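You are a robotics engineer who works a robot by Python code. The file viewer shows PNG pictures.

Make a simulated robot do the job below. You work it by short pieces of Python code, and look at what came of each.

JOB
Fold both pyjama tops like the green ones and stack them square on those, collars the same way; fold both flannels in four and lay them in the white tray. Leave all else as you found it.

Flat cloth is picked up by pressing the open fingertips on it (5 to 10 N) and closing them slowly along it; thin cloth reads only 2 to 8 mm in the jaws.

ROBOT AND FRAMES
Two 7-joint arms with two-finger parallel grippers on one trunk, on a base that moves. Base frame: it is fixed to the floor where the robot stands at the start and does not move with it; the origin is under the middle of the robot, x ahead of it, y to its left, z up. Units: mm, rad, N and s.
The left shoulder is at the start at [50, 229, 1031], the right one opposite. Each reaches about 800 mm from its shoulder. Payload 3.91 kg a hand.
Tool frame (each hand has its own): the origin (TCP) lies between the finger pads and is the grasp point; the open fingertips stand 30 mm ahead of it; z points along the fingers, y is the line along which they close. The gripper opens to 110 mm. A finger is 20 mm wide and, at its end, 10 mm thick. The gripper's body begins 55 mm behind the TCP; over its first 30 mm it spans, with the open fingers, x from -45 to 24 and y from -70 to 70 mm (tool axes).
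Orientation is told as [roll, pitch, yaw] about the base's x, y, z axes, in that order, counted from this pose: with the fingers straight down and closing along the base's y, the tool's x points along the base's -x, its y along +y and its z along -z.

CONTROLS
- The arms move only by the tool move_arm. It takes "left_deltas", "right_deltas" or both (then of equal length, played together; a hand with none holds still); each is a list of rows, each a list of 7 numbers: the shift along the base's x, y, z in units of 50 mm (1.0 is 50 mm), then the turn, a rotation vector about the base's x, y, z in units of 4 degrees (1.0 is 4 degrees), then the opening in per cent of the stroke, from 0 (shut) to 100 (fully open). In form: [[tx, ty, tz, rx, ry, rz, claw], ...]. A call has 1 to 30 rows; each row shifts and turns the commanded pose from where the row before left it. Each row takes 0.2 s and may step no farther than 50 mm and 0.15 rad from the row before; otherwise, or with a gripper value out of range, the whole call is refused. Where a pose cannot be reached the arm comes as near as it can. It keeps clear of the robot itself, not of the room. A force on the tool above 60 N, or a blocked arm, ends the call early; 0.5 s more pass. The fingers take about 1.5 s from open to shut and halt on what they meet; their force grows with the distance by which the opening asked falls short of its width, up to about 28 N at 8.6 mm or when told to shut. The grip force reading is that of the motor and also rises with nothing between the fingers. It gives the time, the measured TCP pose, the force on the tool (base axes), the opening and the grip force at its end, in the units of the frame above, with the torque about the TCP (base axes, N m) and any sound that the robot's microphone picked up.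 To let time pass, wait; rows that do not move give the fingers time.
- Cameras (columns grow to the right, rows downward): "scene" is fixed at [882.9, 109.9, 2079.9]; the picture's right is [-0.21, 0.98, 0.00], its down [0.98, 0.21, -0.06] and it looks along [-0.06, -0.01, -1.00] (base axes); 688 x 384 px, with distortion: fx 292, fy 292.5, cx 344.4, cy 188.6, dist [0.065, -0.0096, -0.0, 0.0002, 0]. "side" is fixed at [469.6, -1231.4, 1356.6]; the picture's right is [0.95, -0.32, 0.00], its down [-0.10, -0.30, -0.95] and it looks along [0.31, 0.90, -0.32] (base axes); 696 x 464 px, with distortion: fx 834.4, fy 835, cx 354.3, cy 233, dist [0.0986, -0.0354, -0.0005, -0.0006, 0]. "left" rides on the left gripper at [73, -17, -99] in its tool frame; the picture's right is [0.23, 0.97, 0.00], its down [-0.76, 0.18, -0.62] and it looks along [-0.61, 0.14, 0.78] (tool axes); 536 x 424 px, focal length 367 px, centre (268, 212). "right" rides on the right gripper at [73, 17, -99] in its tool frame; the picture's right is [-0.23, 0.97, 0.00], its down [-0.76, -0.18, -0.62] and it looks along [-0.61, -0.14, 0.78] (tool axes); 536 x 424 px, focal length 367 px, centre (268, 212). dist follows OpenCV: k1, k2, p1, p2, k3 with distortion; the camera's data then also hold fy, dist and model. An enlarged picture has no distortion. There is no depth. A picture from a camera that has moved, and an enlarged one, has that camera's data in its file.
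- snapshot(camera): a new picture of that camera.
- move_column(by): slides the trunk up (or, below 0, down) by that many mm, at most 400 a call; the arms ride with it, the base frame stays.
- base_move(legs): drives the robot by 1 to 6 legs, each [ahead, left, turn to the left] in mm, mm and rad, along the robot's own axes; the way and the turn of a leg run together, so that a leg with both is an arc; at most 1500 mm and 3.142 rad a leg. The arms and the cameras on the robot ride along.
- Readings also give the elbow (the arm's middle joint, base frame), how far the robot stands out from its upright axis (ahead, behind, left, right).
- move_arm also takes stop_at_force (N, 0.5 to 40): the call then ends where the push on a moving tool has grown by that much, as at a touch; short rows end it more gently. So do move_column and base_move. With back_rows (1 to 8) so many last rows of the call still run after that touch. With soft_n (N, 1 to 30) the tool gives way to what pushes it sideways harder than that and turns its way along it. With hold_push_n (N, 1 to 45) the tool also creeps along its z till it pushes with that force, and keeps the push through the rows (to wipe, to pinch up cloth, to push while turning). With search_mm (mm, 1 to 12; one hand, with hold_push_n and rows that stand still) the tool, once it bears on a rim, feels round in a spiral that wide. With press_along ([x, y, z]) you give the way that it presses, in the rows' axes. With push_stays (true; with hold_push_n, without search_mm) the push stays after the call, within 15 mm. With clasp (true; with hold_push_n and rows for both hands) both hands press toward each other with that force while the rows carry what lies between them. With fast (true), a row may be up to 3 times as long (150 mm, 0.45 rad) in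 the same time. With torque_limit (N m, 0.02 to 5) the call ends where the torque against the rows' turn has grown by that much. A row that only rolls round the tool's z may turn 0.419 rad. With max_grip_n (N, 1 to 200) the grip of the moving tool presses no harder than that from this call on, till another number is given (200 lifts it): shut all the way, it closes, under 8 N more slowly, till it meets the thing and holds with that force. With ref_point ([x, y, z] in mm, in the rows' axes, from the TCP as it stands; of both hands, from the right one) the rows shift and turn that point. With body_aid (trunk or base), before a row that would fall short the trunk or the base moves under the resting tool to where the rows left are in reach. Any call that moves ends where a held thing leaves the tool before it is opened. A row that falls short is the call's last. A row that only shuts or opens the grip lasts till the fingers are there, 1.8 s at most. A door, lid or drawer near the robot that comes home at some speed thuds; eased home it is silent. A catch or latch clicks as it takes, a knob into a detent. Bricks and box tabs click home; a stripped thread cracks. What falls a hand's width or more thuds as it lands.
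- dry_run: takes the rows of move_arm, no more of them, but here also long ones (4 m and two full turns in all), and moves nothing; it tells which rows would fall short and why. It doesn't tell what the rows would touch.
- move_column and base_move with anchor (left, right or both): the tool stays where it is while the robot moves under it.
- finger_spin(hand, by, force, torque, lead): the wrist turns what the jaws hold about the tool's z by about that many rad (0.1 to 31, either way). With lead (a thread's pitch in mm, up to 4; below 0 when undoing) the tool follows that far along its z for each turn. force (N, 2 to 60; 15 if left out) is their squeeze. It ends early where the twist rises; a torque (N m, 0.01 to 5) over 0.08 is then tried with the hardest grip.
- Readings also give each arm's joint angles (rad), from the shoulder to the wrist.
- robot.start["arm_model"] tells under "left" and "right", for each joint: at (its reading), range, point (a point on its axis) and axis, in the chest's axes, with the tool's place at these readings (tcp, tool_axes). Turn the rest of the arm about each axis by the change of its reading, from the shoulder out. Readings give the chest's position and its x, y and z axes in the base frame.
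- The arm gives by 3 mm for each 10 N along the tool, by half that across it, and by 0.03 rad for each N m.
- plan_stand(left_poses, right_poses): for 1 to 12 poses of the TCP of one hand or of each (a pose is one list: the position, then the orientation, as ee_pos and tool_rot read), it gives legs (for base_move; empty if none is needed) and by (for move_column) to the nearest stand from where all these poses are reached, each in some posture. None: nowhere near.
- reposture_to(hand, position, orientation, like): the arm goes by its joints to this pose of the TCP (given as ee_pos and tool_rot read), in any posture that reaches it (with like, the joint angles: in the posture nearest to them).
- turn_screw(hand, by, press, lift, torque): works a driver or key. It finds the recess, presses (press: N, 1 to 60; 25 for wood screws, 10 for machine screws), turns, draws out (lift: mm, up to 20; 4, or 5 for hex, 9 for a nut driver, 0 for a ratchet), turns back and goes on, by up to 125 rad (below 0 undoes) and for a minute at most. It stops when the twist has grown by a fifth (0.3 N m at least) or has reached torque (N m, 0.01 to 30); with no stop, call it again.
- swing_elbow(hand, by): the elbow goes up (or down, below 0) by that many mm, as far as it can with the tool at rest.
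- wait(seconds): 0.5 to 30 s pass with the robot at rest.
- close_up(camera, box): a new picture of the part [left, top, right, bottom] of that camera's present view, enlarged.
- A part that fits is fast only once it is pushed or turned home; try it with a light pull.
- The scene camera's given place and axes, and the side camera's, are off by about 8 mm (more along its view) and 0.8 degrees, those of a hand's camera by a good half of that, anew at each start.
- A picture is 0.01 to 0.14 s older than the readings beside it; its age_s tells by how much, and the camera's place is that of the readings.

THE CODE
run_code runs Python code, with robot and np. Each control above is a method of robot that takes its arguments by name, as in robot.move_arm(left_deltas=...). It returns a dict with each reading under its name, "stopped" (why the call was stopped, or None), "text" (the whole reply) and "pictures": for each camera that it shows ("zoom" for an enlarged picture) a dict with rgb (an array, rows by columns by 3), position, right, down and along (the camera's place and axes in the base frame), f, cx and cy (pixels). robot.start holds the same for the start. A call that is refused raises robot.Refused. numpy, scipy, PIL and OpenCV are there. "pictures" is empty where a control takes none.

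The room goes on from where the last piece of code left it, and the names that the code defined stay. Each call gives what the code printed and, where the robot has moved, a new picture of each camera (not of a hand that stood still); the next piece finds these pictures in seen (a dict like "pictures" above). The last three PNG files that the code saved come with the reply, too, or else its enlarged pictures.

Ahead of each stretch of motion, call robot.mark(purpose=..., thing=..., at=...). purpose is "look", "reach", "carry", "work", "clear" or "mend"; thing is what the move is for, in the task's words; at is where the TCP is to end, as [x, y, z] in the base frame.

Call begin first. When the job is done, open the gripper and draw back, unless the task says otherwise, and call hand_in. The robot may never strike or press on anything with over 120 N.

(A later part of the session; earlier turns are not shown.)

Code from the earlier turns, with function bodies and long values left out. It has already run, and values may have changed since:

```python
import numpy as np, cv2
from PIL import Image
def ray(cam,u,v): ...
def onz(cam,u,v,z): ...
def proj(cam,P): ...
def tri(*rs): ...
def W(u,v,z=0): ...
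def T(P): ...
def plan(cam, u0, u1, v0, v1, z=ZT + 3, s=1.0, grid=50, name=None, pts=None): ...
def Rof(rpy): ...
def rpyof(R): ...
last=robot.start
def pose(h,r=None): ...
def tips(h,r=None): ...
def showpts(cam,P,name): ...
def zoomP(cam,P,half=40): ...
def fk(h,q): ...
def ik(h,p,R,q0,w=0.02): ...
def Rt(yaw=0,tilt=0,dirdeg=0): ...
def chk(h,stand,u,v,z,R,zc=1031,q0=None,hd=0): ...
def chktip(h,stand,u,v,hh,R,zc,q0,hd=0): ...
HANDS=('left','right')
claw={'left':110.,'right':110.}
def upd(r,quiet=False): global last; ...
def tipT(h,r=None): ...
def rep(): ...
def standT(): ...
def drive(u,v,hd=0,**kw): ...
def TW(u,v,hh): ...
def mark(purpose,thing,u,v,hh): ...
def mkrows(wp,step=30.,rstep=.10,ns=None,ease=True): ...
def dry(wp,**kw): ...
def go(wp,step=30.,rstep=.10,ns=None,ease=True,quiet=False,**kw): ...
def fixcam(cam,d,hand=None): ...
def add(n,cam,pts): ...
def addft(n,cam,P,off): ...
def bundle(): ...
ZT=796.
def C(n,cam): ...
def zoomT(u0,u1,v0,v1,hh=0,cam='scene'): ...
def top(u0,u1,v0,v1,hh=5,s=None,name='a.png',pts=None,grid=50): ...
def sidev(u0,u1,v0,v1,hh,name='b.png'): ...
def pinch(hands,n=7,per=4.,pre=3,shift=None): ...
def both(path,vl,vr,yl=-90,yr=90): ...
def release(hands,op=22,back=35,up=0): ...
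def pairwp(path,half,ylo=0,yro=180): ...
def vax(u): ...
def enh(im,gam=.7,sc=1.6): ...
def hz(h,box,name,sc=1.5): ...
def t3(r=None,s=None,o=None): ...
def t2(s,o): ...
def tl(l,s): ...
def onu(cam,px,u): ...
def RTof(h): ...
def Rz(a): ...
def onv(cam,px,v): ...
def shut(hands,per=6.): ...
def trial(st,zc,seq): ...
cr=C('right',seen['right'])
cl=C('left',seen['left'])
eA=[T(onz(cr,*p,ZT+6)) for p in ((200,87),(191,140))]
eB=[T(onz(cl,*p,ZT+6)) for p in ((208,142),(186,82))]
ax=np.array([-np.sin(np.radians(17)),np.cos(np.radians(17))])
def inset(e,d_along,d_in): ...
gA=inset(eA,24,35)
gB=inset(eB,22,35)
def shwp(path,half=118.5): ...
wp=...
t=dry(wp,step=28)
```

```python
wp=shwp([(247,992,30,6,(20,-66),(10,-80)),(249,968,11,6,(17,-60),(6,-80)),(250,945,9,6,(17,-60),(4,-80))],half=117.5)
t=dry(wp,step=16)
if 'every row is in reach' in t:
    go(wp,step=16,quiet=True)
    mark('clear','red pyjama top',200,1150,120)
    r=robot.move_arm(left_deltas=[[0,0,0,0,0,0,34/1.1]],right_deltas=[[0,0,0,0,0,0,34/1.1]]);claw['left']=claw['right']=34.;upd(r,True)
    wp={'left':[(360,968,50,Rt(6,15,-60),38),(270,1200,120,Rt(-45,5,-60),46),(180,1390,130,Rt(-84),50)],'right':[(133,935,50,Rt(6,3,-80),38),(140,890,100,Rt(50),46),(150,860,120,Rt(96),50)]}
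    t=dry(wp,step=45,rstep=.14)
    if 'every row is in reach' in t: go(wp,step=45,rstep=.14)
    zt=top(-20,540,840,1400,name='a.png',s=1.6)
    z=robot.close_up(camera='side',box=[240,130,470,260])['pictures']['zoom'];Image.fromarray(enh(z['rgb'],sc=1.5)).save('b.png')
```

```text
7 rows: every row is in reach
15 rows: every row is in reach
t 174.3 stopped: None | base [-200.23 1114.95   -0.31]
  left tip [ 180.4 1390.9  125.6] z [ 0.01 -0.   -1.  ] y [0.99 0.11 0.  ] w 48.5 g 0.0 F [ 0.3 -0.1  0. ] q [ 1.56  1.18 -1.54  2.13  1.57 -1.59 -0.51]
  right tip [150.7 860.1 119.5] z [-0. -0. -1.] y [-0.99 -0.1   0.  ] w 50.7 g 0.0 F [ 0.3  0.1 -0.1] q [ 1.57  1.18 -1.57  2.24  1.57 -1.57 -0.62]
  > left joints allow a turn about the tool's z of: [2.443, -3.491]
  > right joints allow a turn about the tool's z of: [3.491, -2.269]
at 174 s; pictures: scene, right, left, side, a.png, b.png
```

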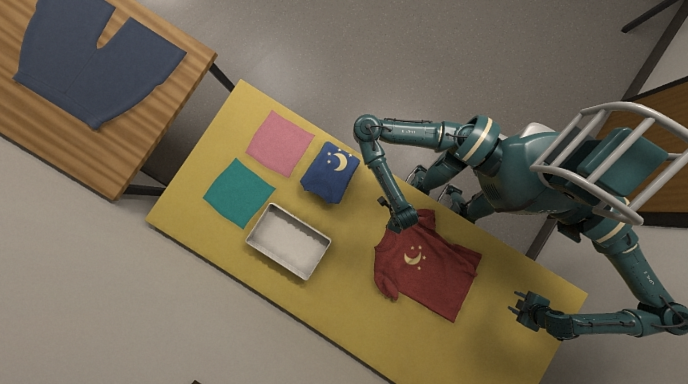

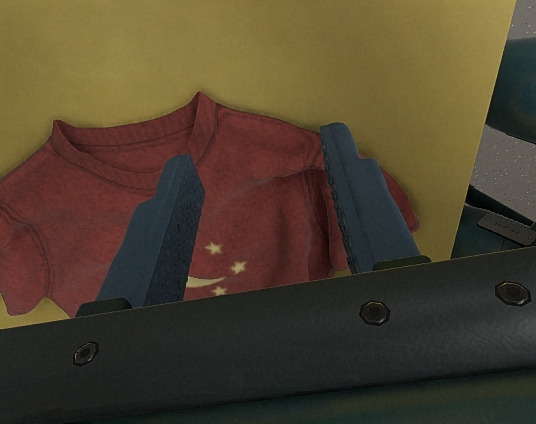

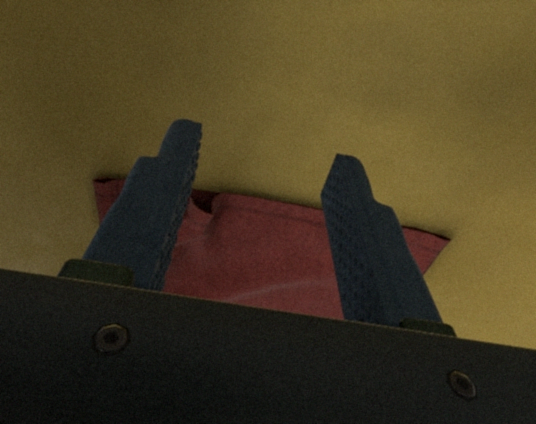

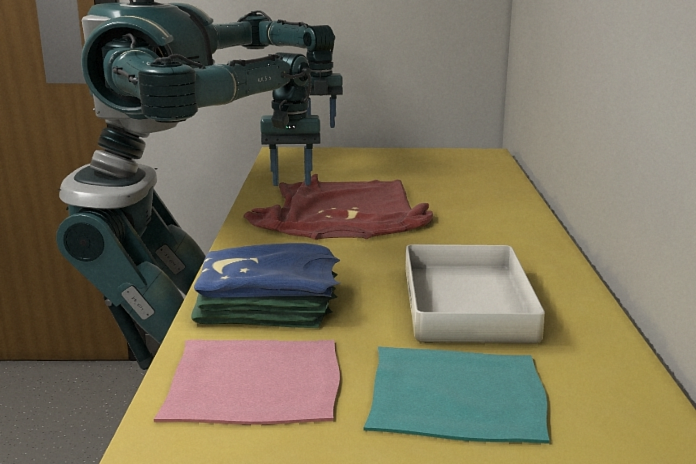

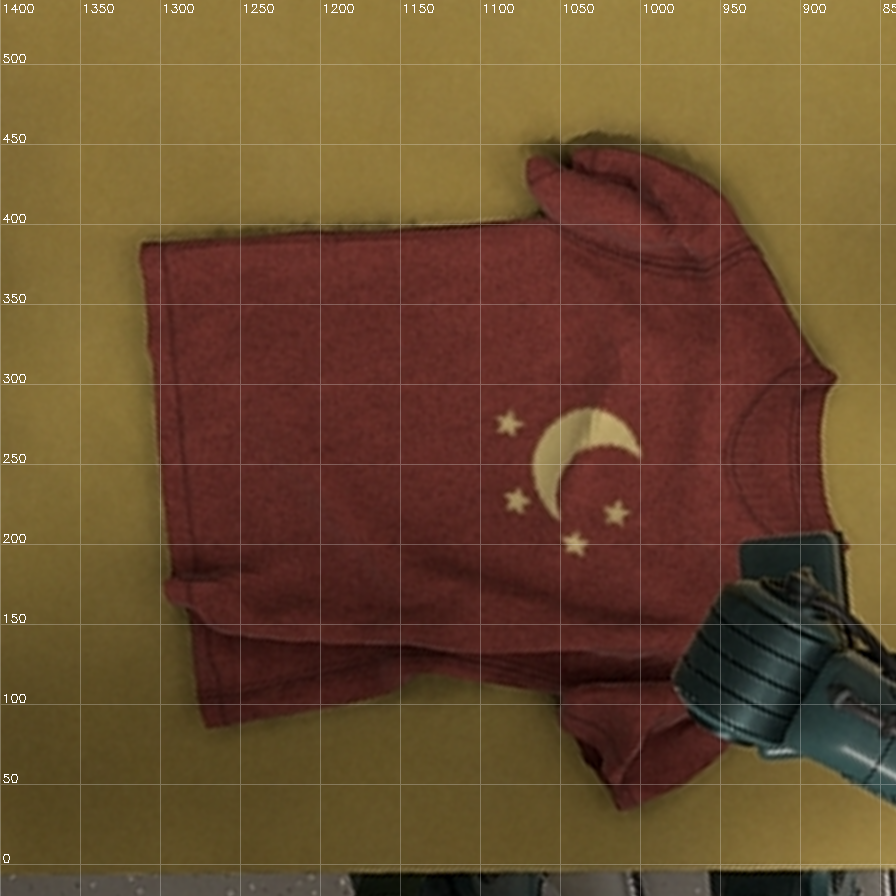

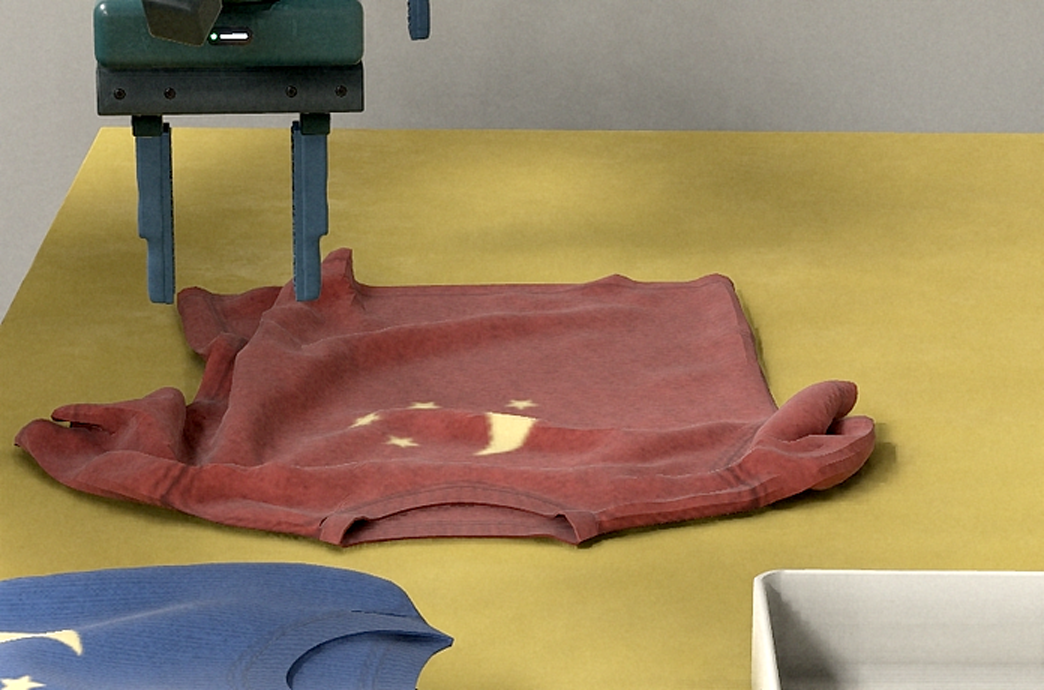

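```python
mark('reach','red pyjama top',325,1110,0)
wp={'left':[(270,1325,70,Rt(-86),50),(312,1290,16,Rt(-86),50)],'right':[(285,910,75,Rt(94),50),(337,935,22,Rt(94),50)]}
t=dry(wp,step=36)
if 'every row is in reach' in t: go(wp,step=36)
```

```text
8 rows: every row is in reach
t 176.5 stopped: None | base [-200.23 1114.95   -0.31]
  left tip [ 312.  1290.6   15.6] z [-0.  0. -1.] y [ 1.    0.07 -0.  ] w 48.5 g 0.0 F [0.  0.5 0. ] q [ 1.38  0.61 -1.63  1.48  1.43 -1.4  -0.61]
  right tip [336.9 935.5  22.1] z [ 0. -0. -1.] y [-1.   -0.06 -0.  ] w 50.7 g 0.1 F [ 0.1  0.1 -0.1] q [ 1.42  0.57 -1.66  1.37  1.48 -1.38 -0.82]
  > left joints allow a turn about the tool's z of: [2.269, -3.665]
  > right joints allow a turn about the tool's z of: [3.84, -2.094]
at 177 s; pictures: scene, right, left, side
```

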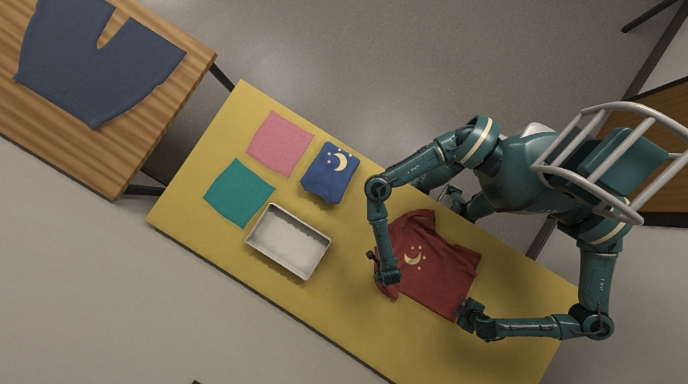

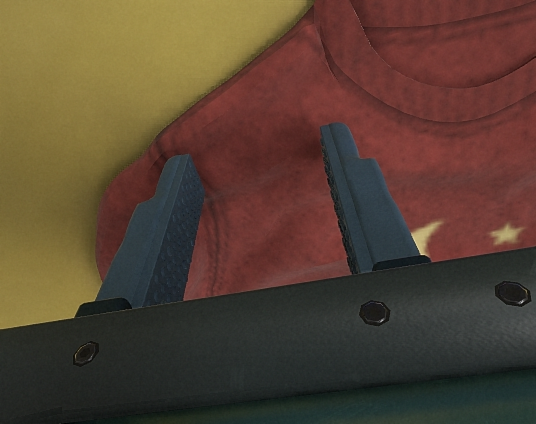

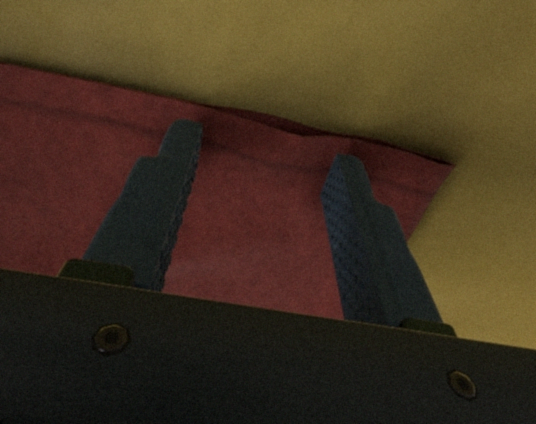

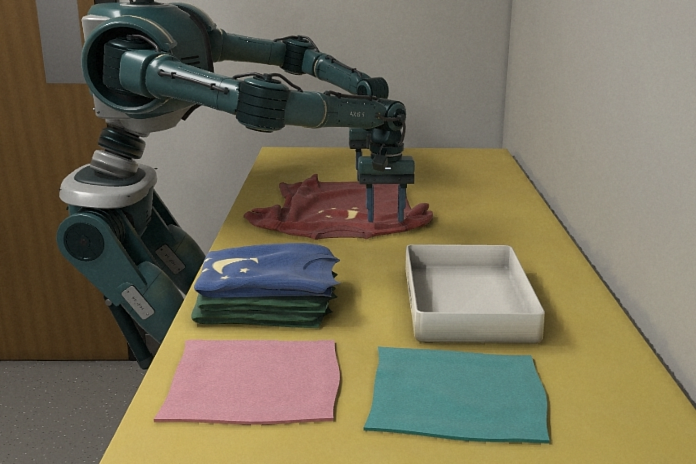

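```python
cr=C('right',seen['right']);cl=C('left',seen['left'])
hc=T(onz(cl,454,165,ZT+6));print('hem corner',hc,'hem',T(onz(cl,205,105,ZT+6)),'armhole',T(onz(cr,160,134,ZT+8)),'collar base',T(onz(cr,312,5,ZT+8)))
go({'left':[(312,1290,7,None,50)],'right':[(337,934,7,None,50)]},step=15,quiet=True,ease=False)
pinch(HANDS,per=5.5,pre=2)
```

```text
hem corner [ 389.65 1310.64  802.  ] hem [ 285.79 1303.99  802.  ] armhole [381.73 927.53 804.  ] collar base [311.37 887.98 804.  ]
t 186.4 stopped: None | base [-200.23 1114.95   -0.31]
  left tip [ 312.6 1289.2    6.2] z [ 0.  0. -1.] y [1.   0.07 0.  ] w 6.3 g 3.8 F [-0.8  0.5  7.1] q [ 1.36  0.6  -1.63  1.47  1.42 -1.38 -0.62]
  right tip [337.2 934.6   3. ] z [ 0.01 -0.   -1.  ] y [-1.   -0.06 -0.  ] w 4.9 g 5.6 F [0.1 0.  7.9] q [ 1.38  0.56 -1.66  1.34  1.45 -1.35 -0.83]
  > left joints allow a turn about the tool's z of: [2.269, -3.665]
  > right joints allow a turn about the tool's z of: [3.84, -2.094]
at 186 s; pictures: scene, right, left, side
```

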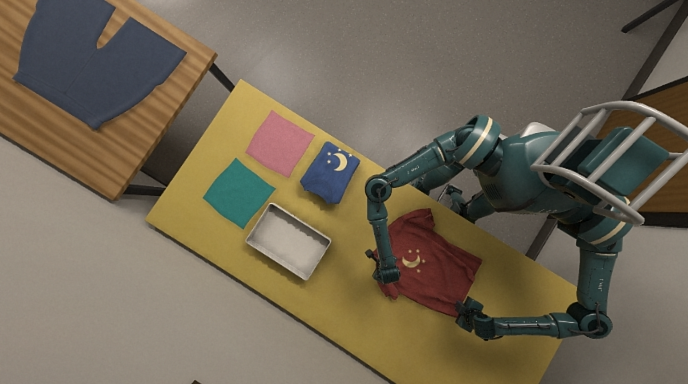

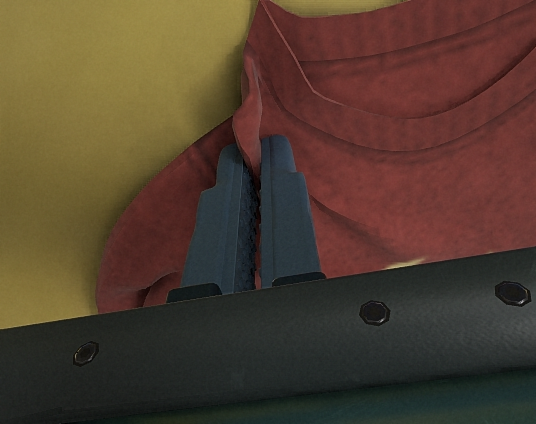

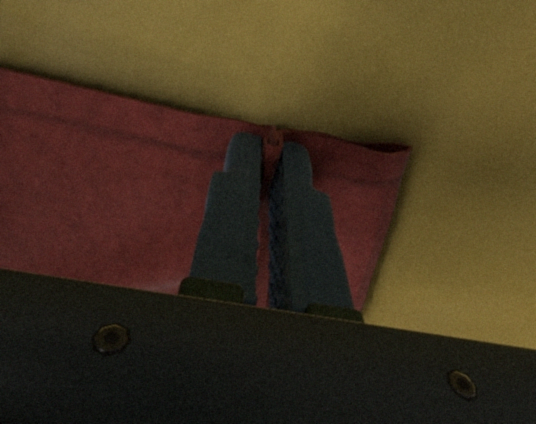

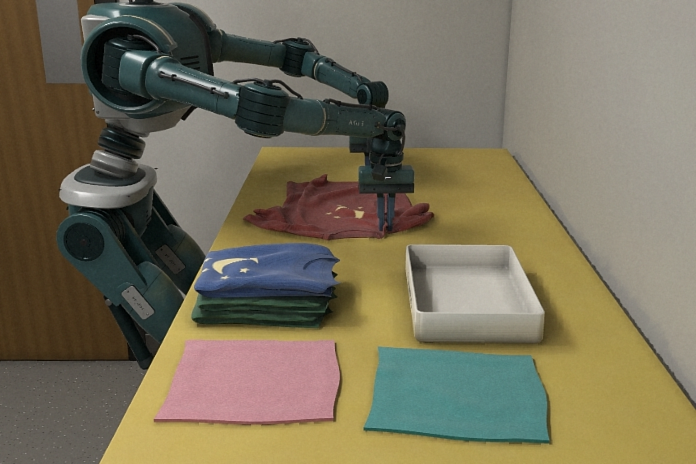

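```python
mark('work','red pyjama top',310,1113,350)
wp={'left':[(310,1291,45,Rt(-86.5),None),(300,1293,150,Rt(-88,5),None),(303,1294,265,Rt(-90,12),None),(312,1294,352,Rt(-90,17),None)],
    'right':[(332,933,45,Rt(93.5),None),(315,932,150,Rt(92,5),None),(306,932,265,Rt(90,12),None),(312,932,352,Rt(90,17),None)]}
t=dry(wp,step=26)
if 'every row is in reach' in t:
    go(wp,step=26)
    upd(robot.wait(seconds=.6),True)
    z=robot.close_up(camera='side',box=[240,20,500,192])['pictures']['zoom'];Image.fromarray(enh(z['rgb'],sc=1.5)).save('a.png')
    z=robot.close_up(camera='scene',box=[350,240,608,384])['pictures']['zoom'];Image.fromarray(enh(z['rgb'],sc=1.4)).save('b.png')
```

```text
15 rows: every row is in reach
t 189.9 stopped: None | base [-200.23 1114.95   -0.31]
  left tip [ 310.9 1294.5  348.7] z [ 0.29  0.   -0.96] y [0.96 0.   0.29] w 3.6 g 27.8 F [ 0.3 -0.3 -0.3] q [ 1.93  0.66 -1.37  1.59  1.63 -1.82 -0.62]
  right tip [311.5 931.6 348.2] z [ 0.29  0.   -0.96] y [-0.96 -0.   -0.29] w 4.8 g 5.3 F [-0.   0.6 -1. ] q [ 1.95  0.68 -1.4   1.6   1.64 -1.79 -0.64]
  > left joints allow a turn about the tool's z of: [2.269, -3.665]
  > right joints allow a turn about the tool's z of: [3.665, -2.269]
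at 191 s; pictures: scene, right, left, side, a.png, b.png
```

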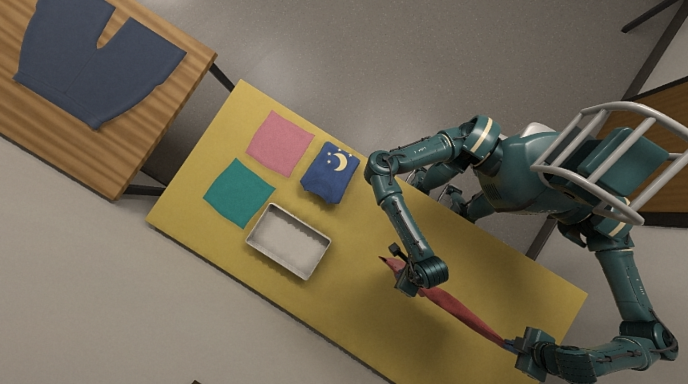

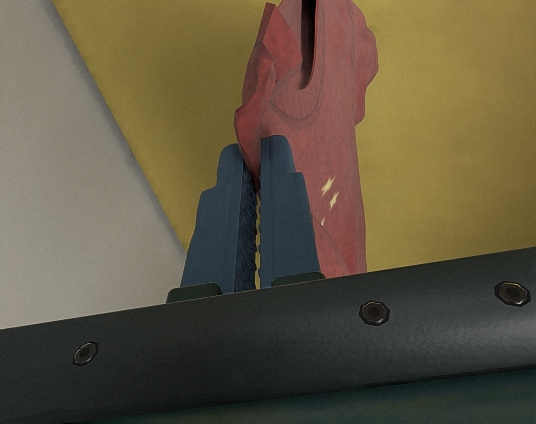

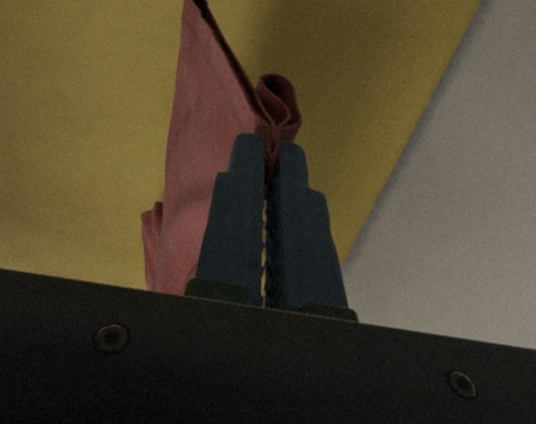

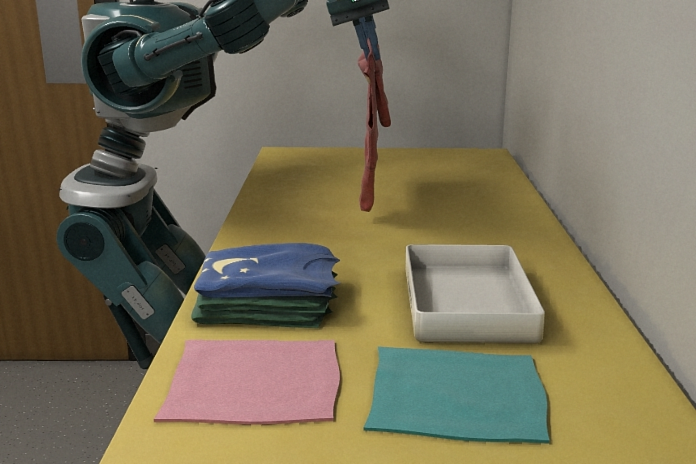

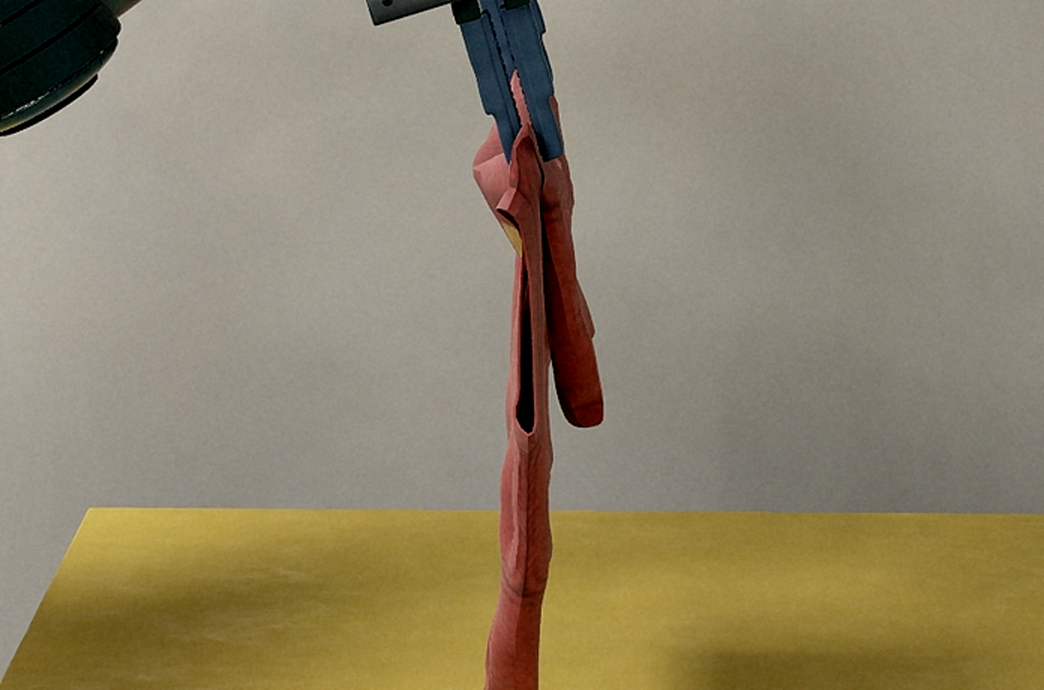

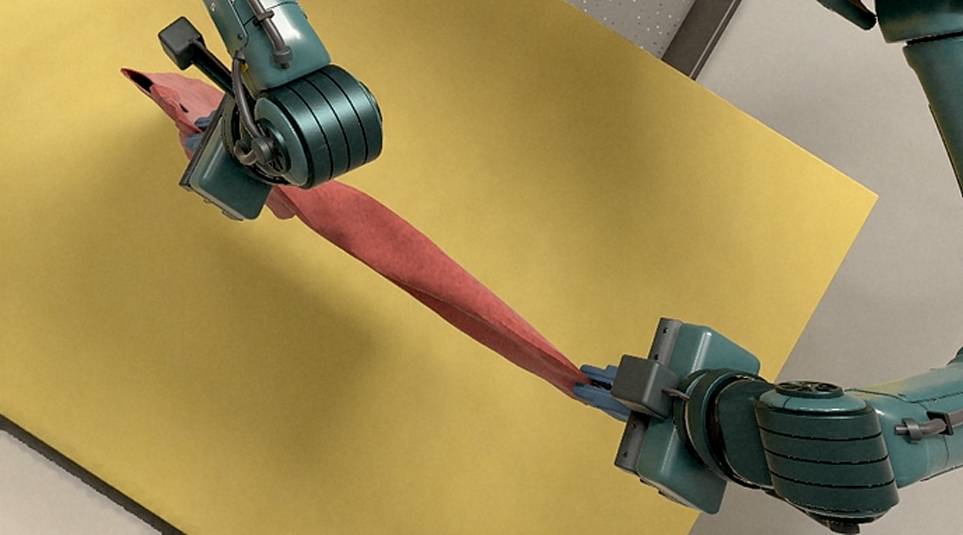

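```python
cs=C('side',seen['side']);print('bottom',onv(cs,(366,211),1010),'flap',onv(cs,(385,127),1010))
mark('work','red pyjama top',115,1113,153)
wp=both([(312,338,15),(292,312,12),(205,232,5),(118,153,0)],1298,927)
t=dry(wp,step=22)
if 'every row is in reach' in t:
    go(wp,step=22)
    top(0,400,840,1380,name='a.png')
    sidev(60,380,880,1300,200);
```

```text
bottom [ 299.84 1010.     21.82] flap [ 337.88 1010.    205.8 ]
14 rows: every row is in reach
t 193.9 stopped: None | base [-200.23 1114.95   -0.31]
  left tip [ 118.2 1298.5  152.5] z [ 0.01 -0.   -1.  ] y [1.   0.   0.01] w 3.6 g 27.5 F [ 0.4 -0.2 -0.4] q [ 1.6   0.97 -1.48  2.35  1.66 -1.64 -0.18]
  right tip [117.9 926.9 152.9] z [-0. -0. -1.] y [-1. -0.  0.] w 4.8 g 5.0 F [ 0.   0.  -0.4] q [ 1.63  0.99 -1.51  2.35  1.67 -1.63 -0.22]
  > left joints allow a turn about the tool's z of: [2.793, -3.142]
  > right joints allow a turn about the tool's z of: [3.142, -2.793]
at 194 s; pictures: scene, right, left, side, a.png, b.png
```

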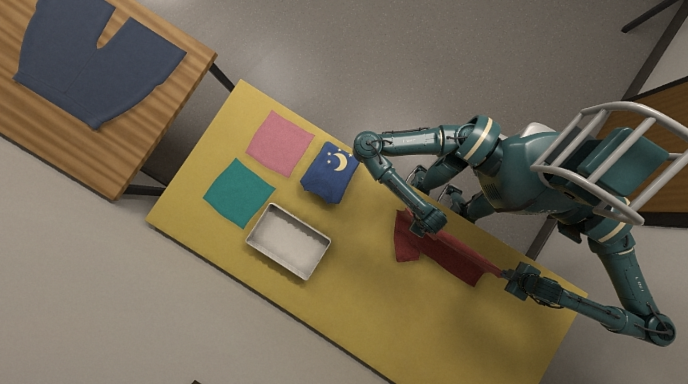

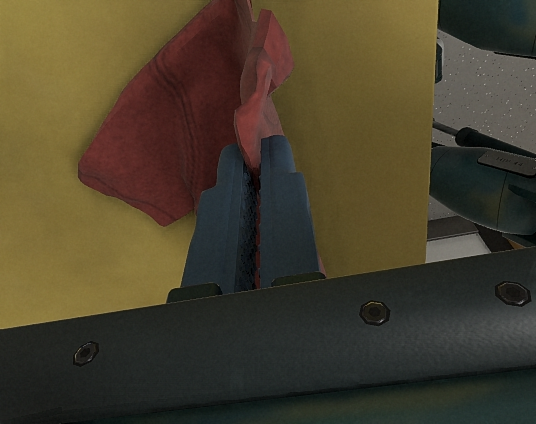

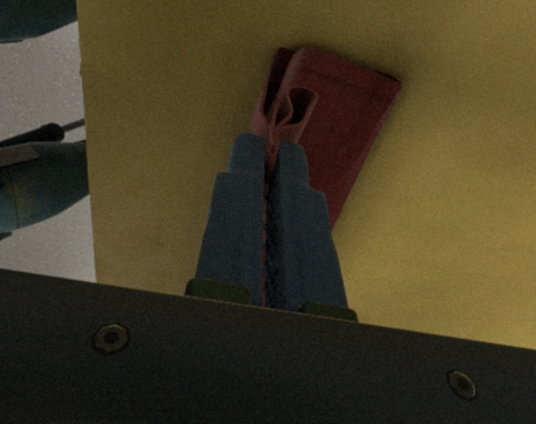

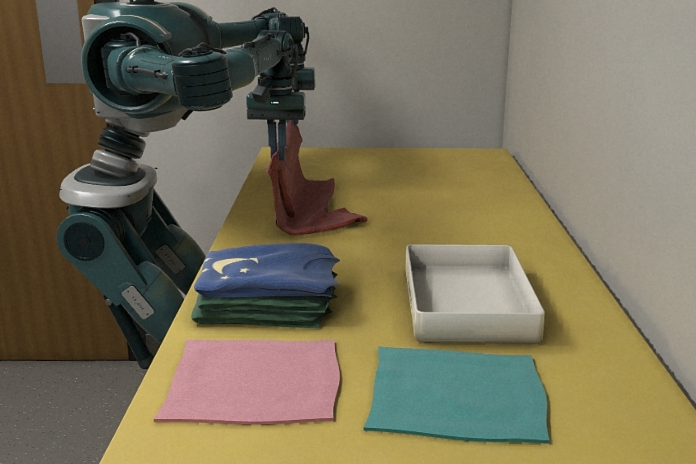

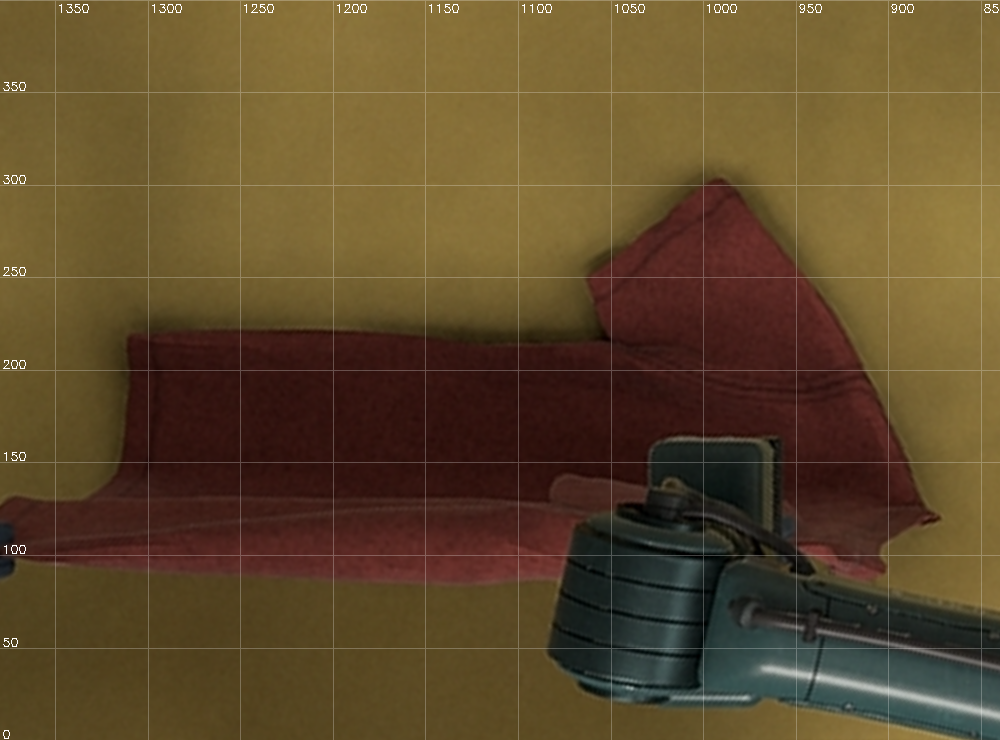

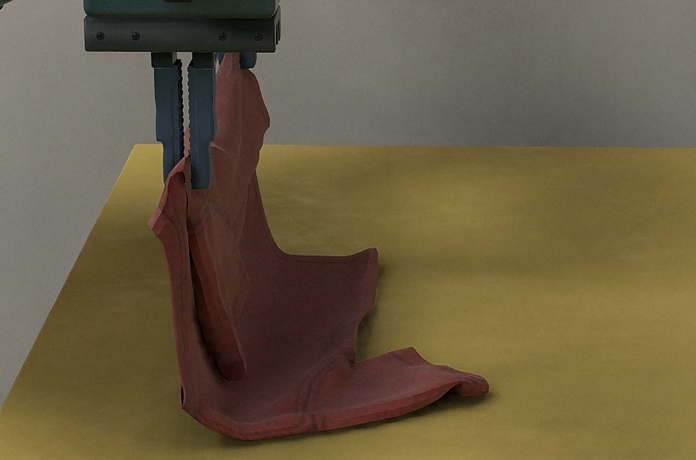

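```python
mark('work','red pyjama top',295,1113,17)
wp={'left':[(153,1301,148,Rt(-90,-3),None),(238,1303,66,Rt(-90,-18),None),(295,1303,17,Rt(-90,-30),None)],
    'right':[(153,924,148,Rt(90,-3),None),(238,922,66,Rt(90,-18),None),(295,922,17,Rt(90,-30),None)]}
t=dry(wp,step=18)
if 'every row is in reach' in t:
    go(wp,step=18)
    top(0,400,840,1380,hh=10,name='a.png')
    sidev(90,380,880,1300,100);
```

```text
14 rows: every row is in reach
t 197.7 stopped: None | base [-200.23 1114.95   -0.31]
  left tip [ 295.7 1302.2   17.2] z [-0.5   0.   -0.86] y [ 0.86 -0.   -0.5 ] w 3.6 g 27.9 F [ 0.5 -0.2  0.2] q [ 1.35  0.34 -1.61  0.85  1.75 -1.8  -1.05]
  right tip [295.  921.5  16.9] z [-0.5   0.   -0.87] y [-0.87 -0.    0.5 ] w 4.8 g 4.7 F [-0.1 -0.1  0.6] q [ 1.36  0.36 -1.64  0.86  1.76 -1.79 -1.06]
  > left joints allow a turn about the tool's z of: [1.92, -4.014]
  > right joints allow a turn about the tool's z of: [4.014, -1.92]
at 198 s; pictures: scene, right, left, side, a.png, b.png
```

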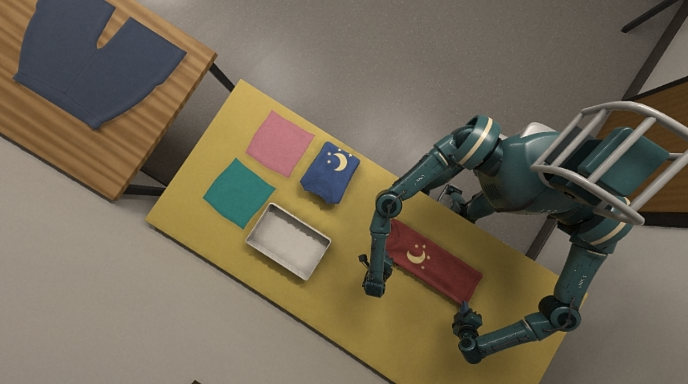

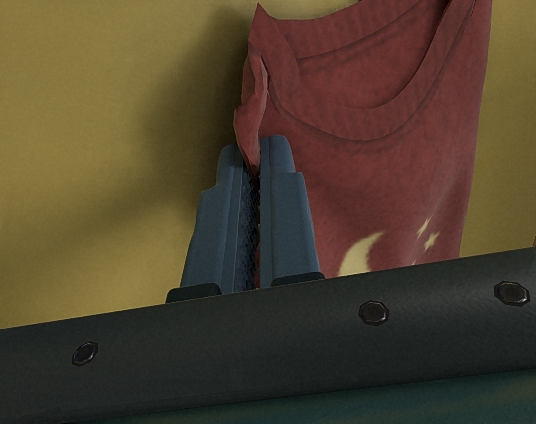

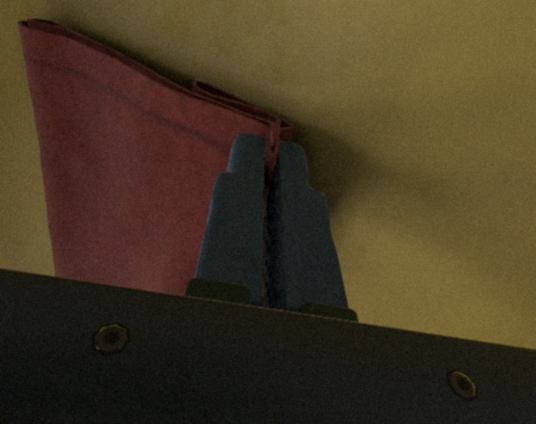

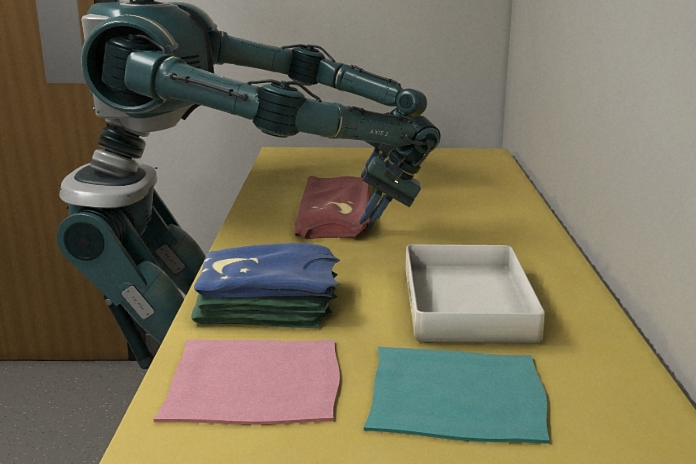

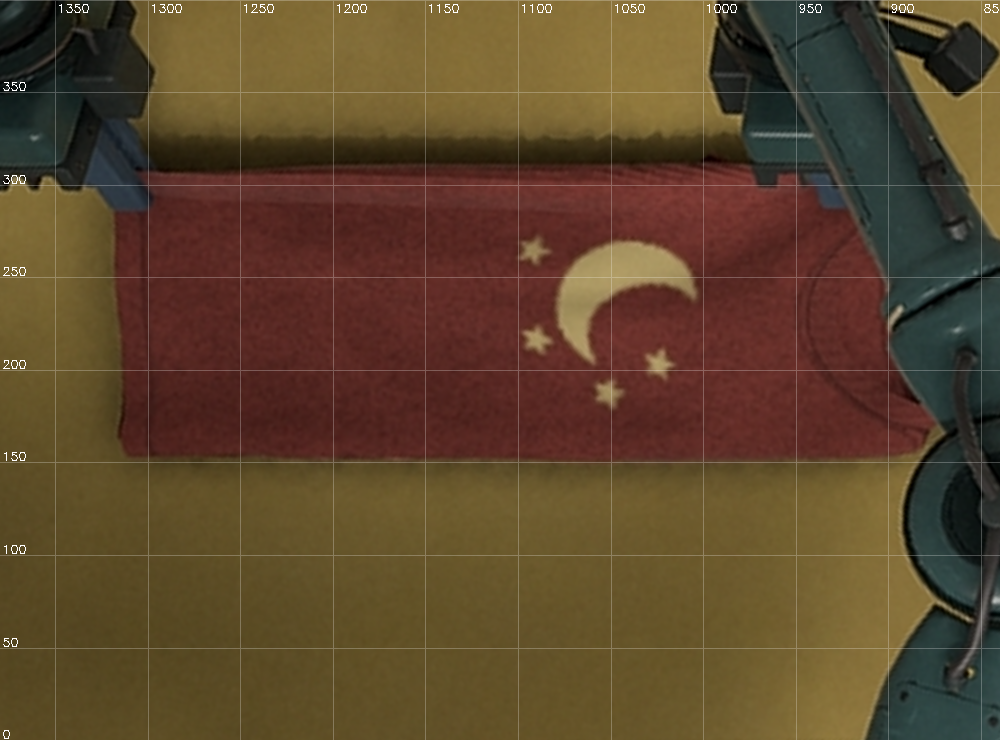

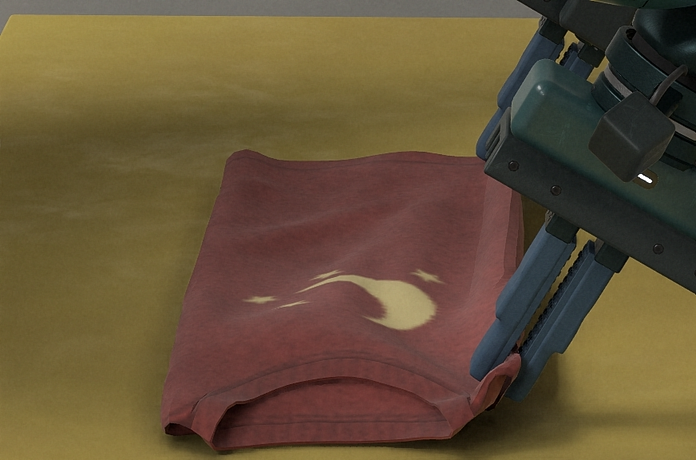

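```python
mark('clear','red pyjama top',310,1113,50)
wp=release(HANDS,op=22,back=32)
wp['left'].append((308,1290,75,Rt(-100,-18),30));wp['right'].append((300,932,75,Rt(80,-18),30))
t=dry(wp,step=22)
if 'every row is in reach' in t:
    go(wp,step=22,quiet=True)
    top(0,400,840,1380,hh=10,name='a.png')
    mark('reach','red pyjama top',234,1100,0)
    wp={'left':[(305,1220,70,Rt(-135,-6),45),(299,1125,55,Rt(-172),58),(298,1100,26,Rt(-180),60)],
        'right':[(215,995,70,Rt(45,-3),45),(172,1078,55,Rt(8,2),58),(170,1100,26,Rt(0,3),60)]}
    t=dry(wp,step=40,rstep=.14)
    if 'every row is in reach' in t:
        go(wp,step=40,rstep=.14)
        sidev(110,360,1050,1150,200);
```

```text
6 rows: every row is in reach
12 rows: every row is in reach
t 203.5 stopped: None | base [-200.23 1114.95   -0.31]
  left tip [ 298.1 1100.5   25.4] z [-0. -0. -1.] y [-0. -1.  0.] w 60.0 g 0.0 F [0.1 0.3 0.2] q [ 1.41  0.12 -1.65  1.25  1.45 -1.43 -2.  ]
  right tip [ 170.6 1100.1   25.8] z [ 0.05  0.01 -1.  ] y [-0.    1.    0.01] w 60.0 g 0.0 F [-0.   0.4  0. ] q [ 1.42  0.34 -1.73  1.9   1.32 -1.42  1.59]
  > left joints allow a turn about the tool's z of: [0.873, -5.061]
  > right joints allow a turn about the tool's z of: [1.745, -4.538]
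at 204 s; pictures: scene, right, left, side, a.png, b.png
```

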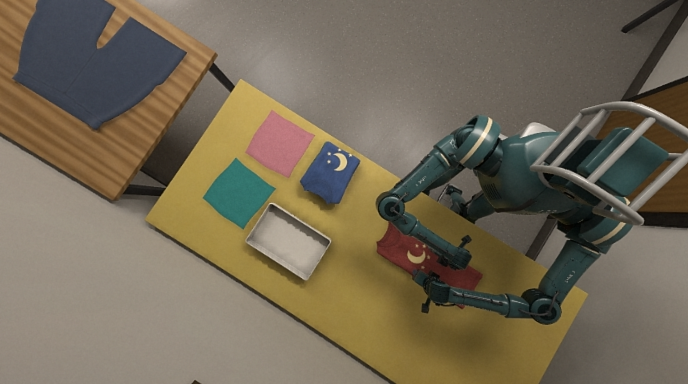

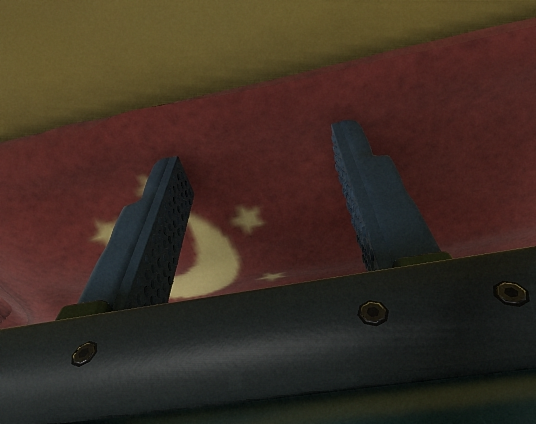

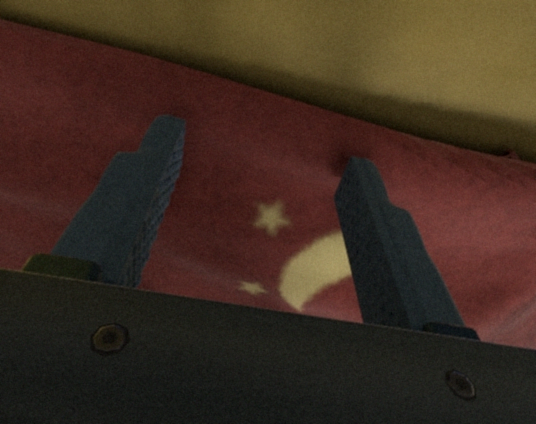

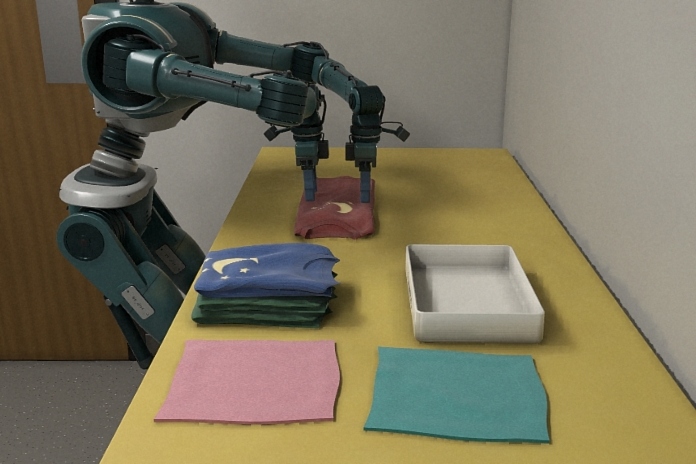

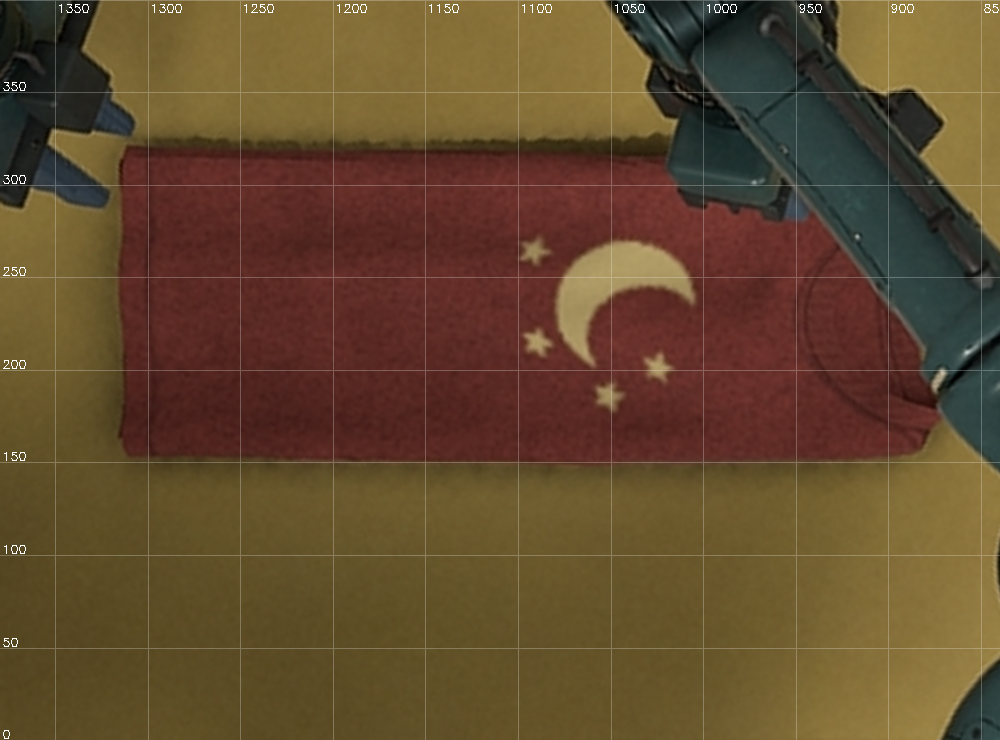

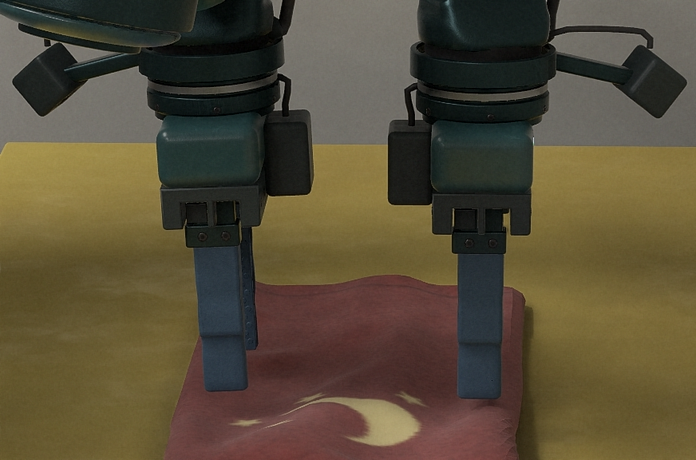

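```python
go({'left':[(299,1100,10,None,60)],'right':[(168,1100,10,None,60)]},quiet=True,ease=False,step=10)
pinch(HANDS,per=5.5,pre=2)
def pairwp2(path,half):   # left hand starts on the far side
    wp={'left':[],'right':[]}
    for (u,v,hh,phi,t) in path:
        d=np.array([np.cos(np.radians(phi)),np.sin(np.radians(phi))])*half
        wp['left'].append((u+d[0],v+d[1],hh,Rt(phi-180,t,phi-90),None))
        wp['right'].append((u-d[0],v-d[1],hh,Rt(phi,t,phi-90),None))
    return wp
if min(last['left_gripper_width'],last['right_gripper_width'])>6.5:
    mark('carry','red pyjama top',370,1115,290)
    wp=pairwp2([(234,1100,50,0,0),(236,1100,140,2,0),(245,1103,220,20,2),(285,1108,265,45,8),(335,1112,284,70,14),(385,1115,290,90,21)],66)
    t=dry(wp,step=28,rstep=.11)
    if 'every row is in reach' in t:
        go(wp,step=28,rstep=.11)
        sidev(230,520,1050,1150,330);
```

```text
t 212.3 stopped: None | base [-200.23 1114.95   -0.31]
  left tip [ 298.7 1099.3    7.6] z [-0.   -0.01 -1.  ] y [-0.   -1.    0.01] w 8.0 g 7.4 F [-0.2 -0.5  7.2] q [ 1.37  0.11 -1.65  1.22  1.42 -1.4  -2.01]
  right tip [ 168.4 1100.6    6.3] z [ 0.06  0.   -1.  ] y [0. 1. 0.] w 8.4 g 11.9 F [1.5 0.2 7.7] q [ 1.38  0.33 -1.75  1.89  1.26 -1.4   1.6 ]
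  > left joints allow a turn about the tool's z of: [0.873, -5.061]
  > right joints allow a turn about the tool's z of: [1.745, -4.538]
21 rows: every row is in reach
t 217.0 stopped: None | base [-200.23 1114.95   -0.31]
  left tip [ 384.8 1181.7  286.3] z [ 0.35 -0.   -0.94] y [ 0.94 -0.    0.35] w 7.4 g 6.1 F [ 0.2 -1.1 -0.3] q [ 1.82  0.31 -1.47  1.31  1.46 -1.61 -0.58]
  right tip [ 385.7 1047.9  286.7] z [ 0.36 -0.01 -0.93] y [-0.93 -0.   -0.36] w 7.4 g 9.6 F [-0.4  1.4 -1.1] q [ 1.86  0.32 -1.53  1.31  1.5  -1.58 -0.58]
  > left joints allow a turn about the tool's z of: [2.443, -3.665]
  > right joints allow a turn about the tool's z of: [3.491, -2.269]
at 217 s; pictures: scene, right, left, side, b.png
```

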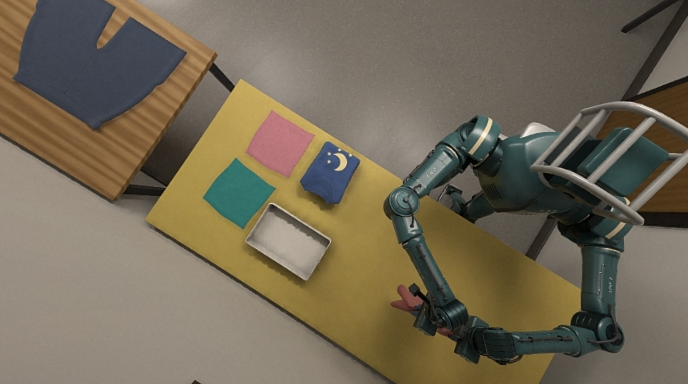

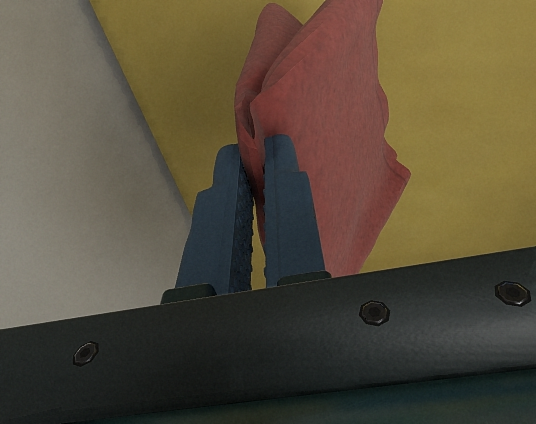

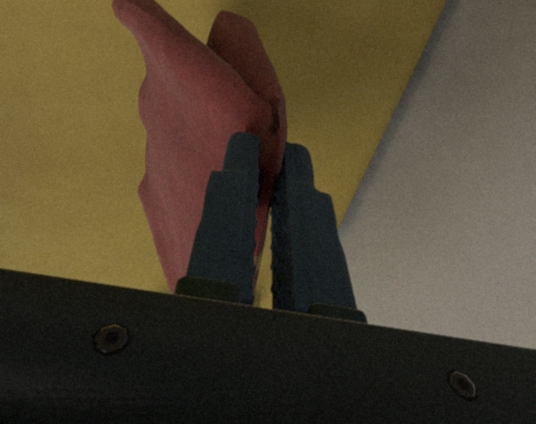

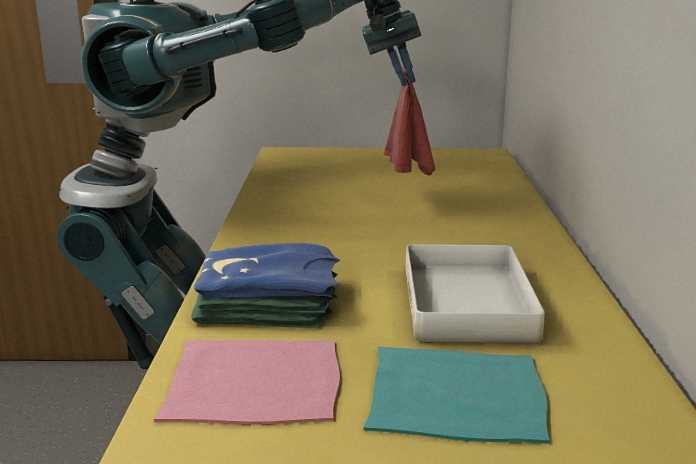

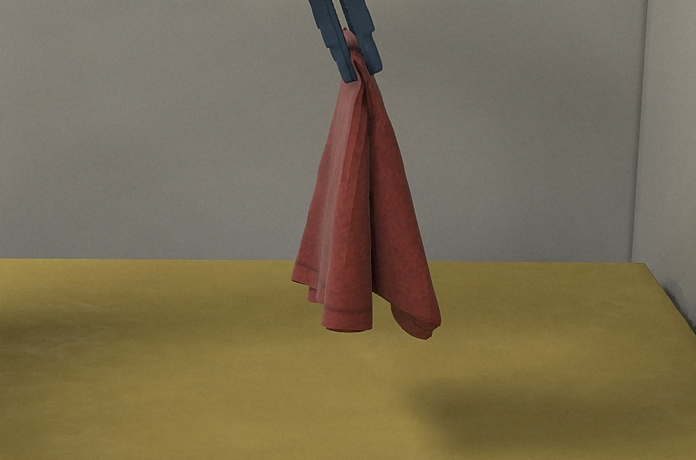

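```python
zg=top(-20,330,400,720,hh=60,name='c.png',grid=25)
zs=sidev(0,300,470,640,100,name='a.png')
for k,(u,v) in {'moon tip':(123,560),'star':(105,525),'collar':(200,560),'tipL':(257,613),'tipR':(262,505)}.items(): print(k,[np.round(proj(zs,TW(u,v,hh))[0]) for hh in (50,60,70)])
mark('carry','red pyjama top',255,557,288)
drive(-330,552)
sidev(0,350,480,640,320);
```

```text
moon tip [array([315., 218.]), array([314., 198.]), array([314., 178.])]
star [array([266., 245.]), array([265., 225.]), array([264., 205.])]
collar [array([479., 220.]), array([479., 200.]), array([478., 180.])]
tipL [array([604., 181.]), array([604., 161.]), array([604., 142.])]
tipR [array([607., 266.]), array([607., 245.]), array([607., 225.])]
t 223.4 stopped: None | base [-324.91  553.4     0.32]
  left tip [256.9 624.  286.4] z [ 0.35 -0.   -0.94] y [0.94 0.01 0.35] w 7.4 g 5.9 F [ 0.2 -1.   0. ] q [ 1.82  0.31 -1.47  1.31  1.46 -1.61 -0.58]
  right tip [258.6 490.9 286.7] z [ 0.36 -0.01 -0.93] y [-0.93 -0.01 -0.36] w 7.4 g 9.5 F [-0.2  1.5 -1.3] q [ 1.86  0.32 -1.53  1.31  1.5  -1.58 -0.58]
at 223 s; pictures: scene, right, left, side, c.png, a.png, b.png
```

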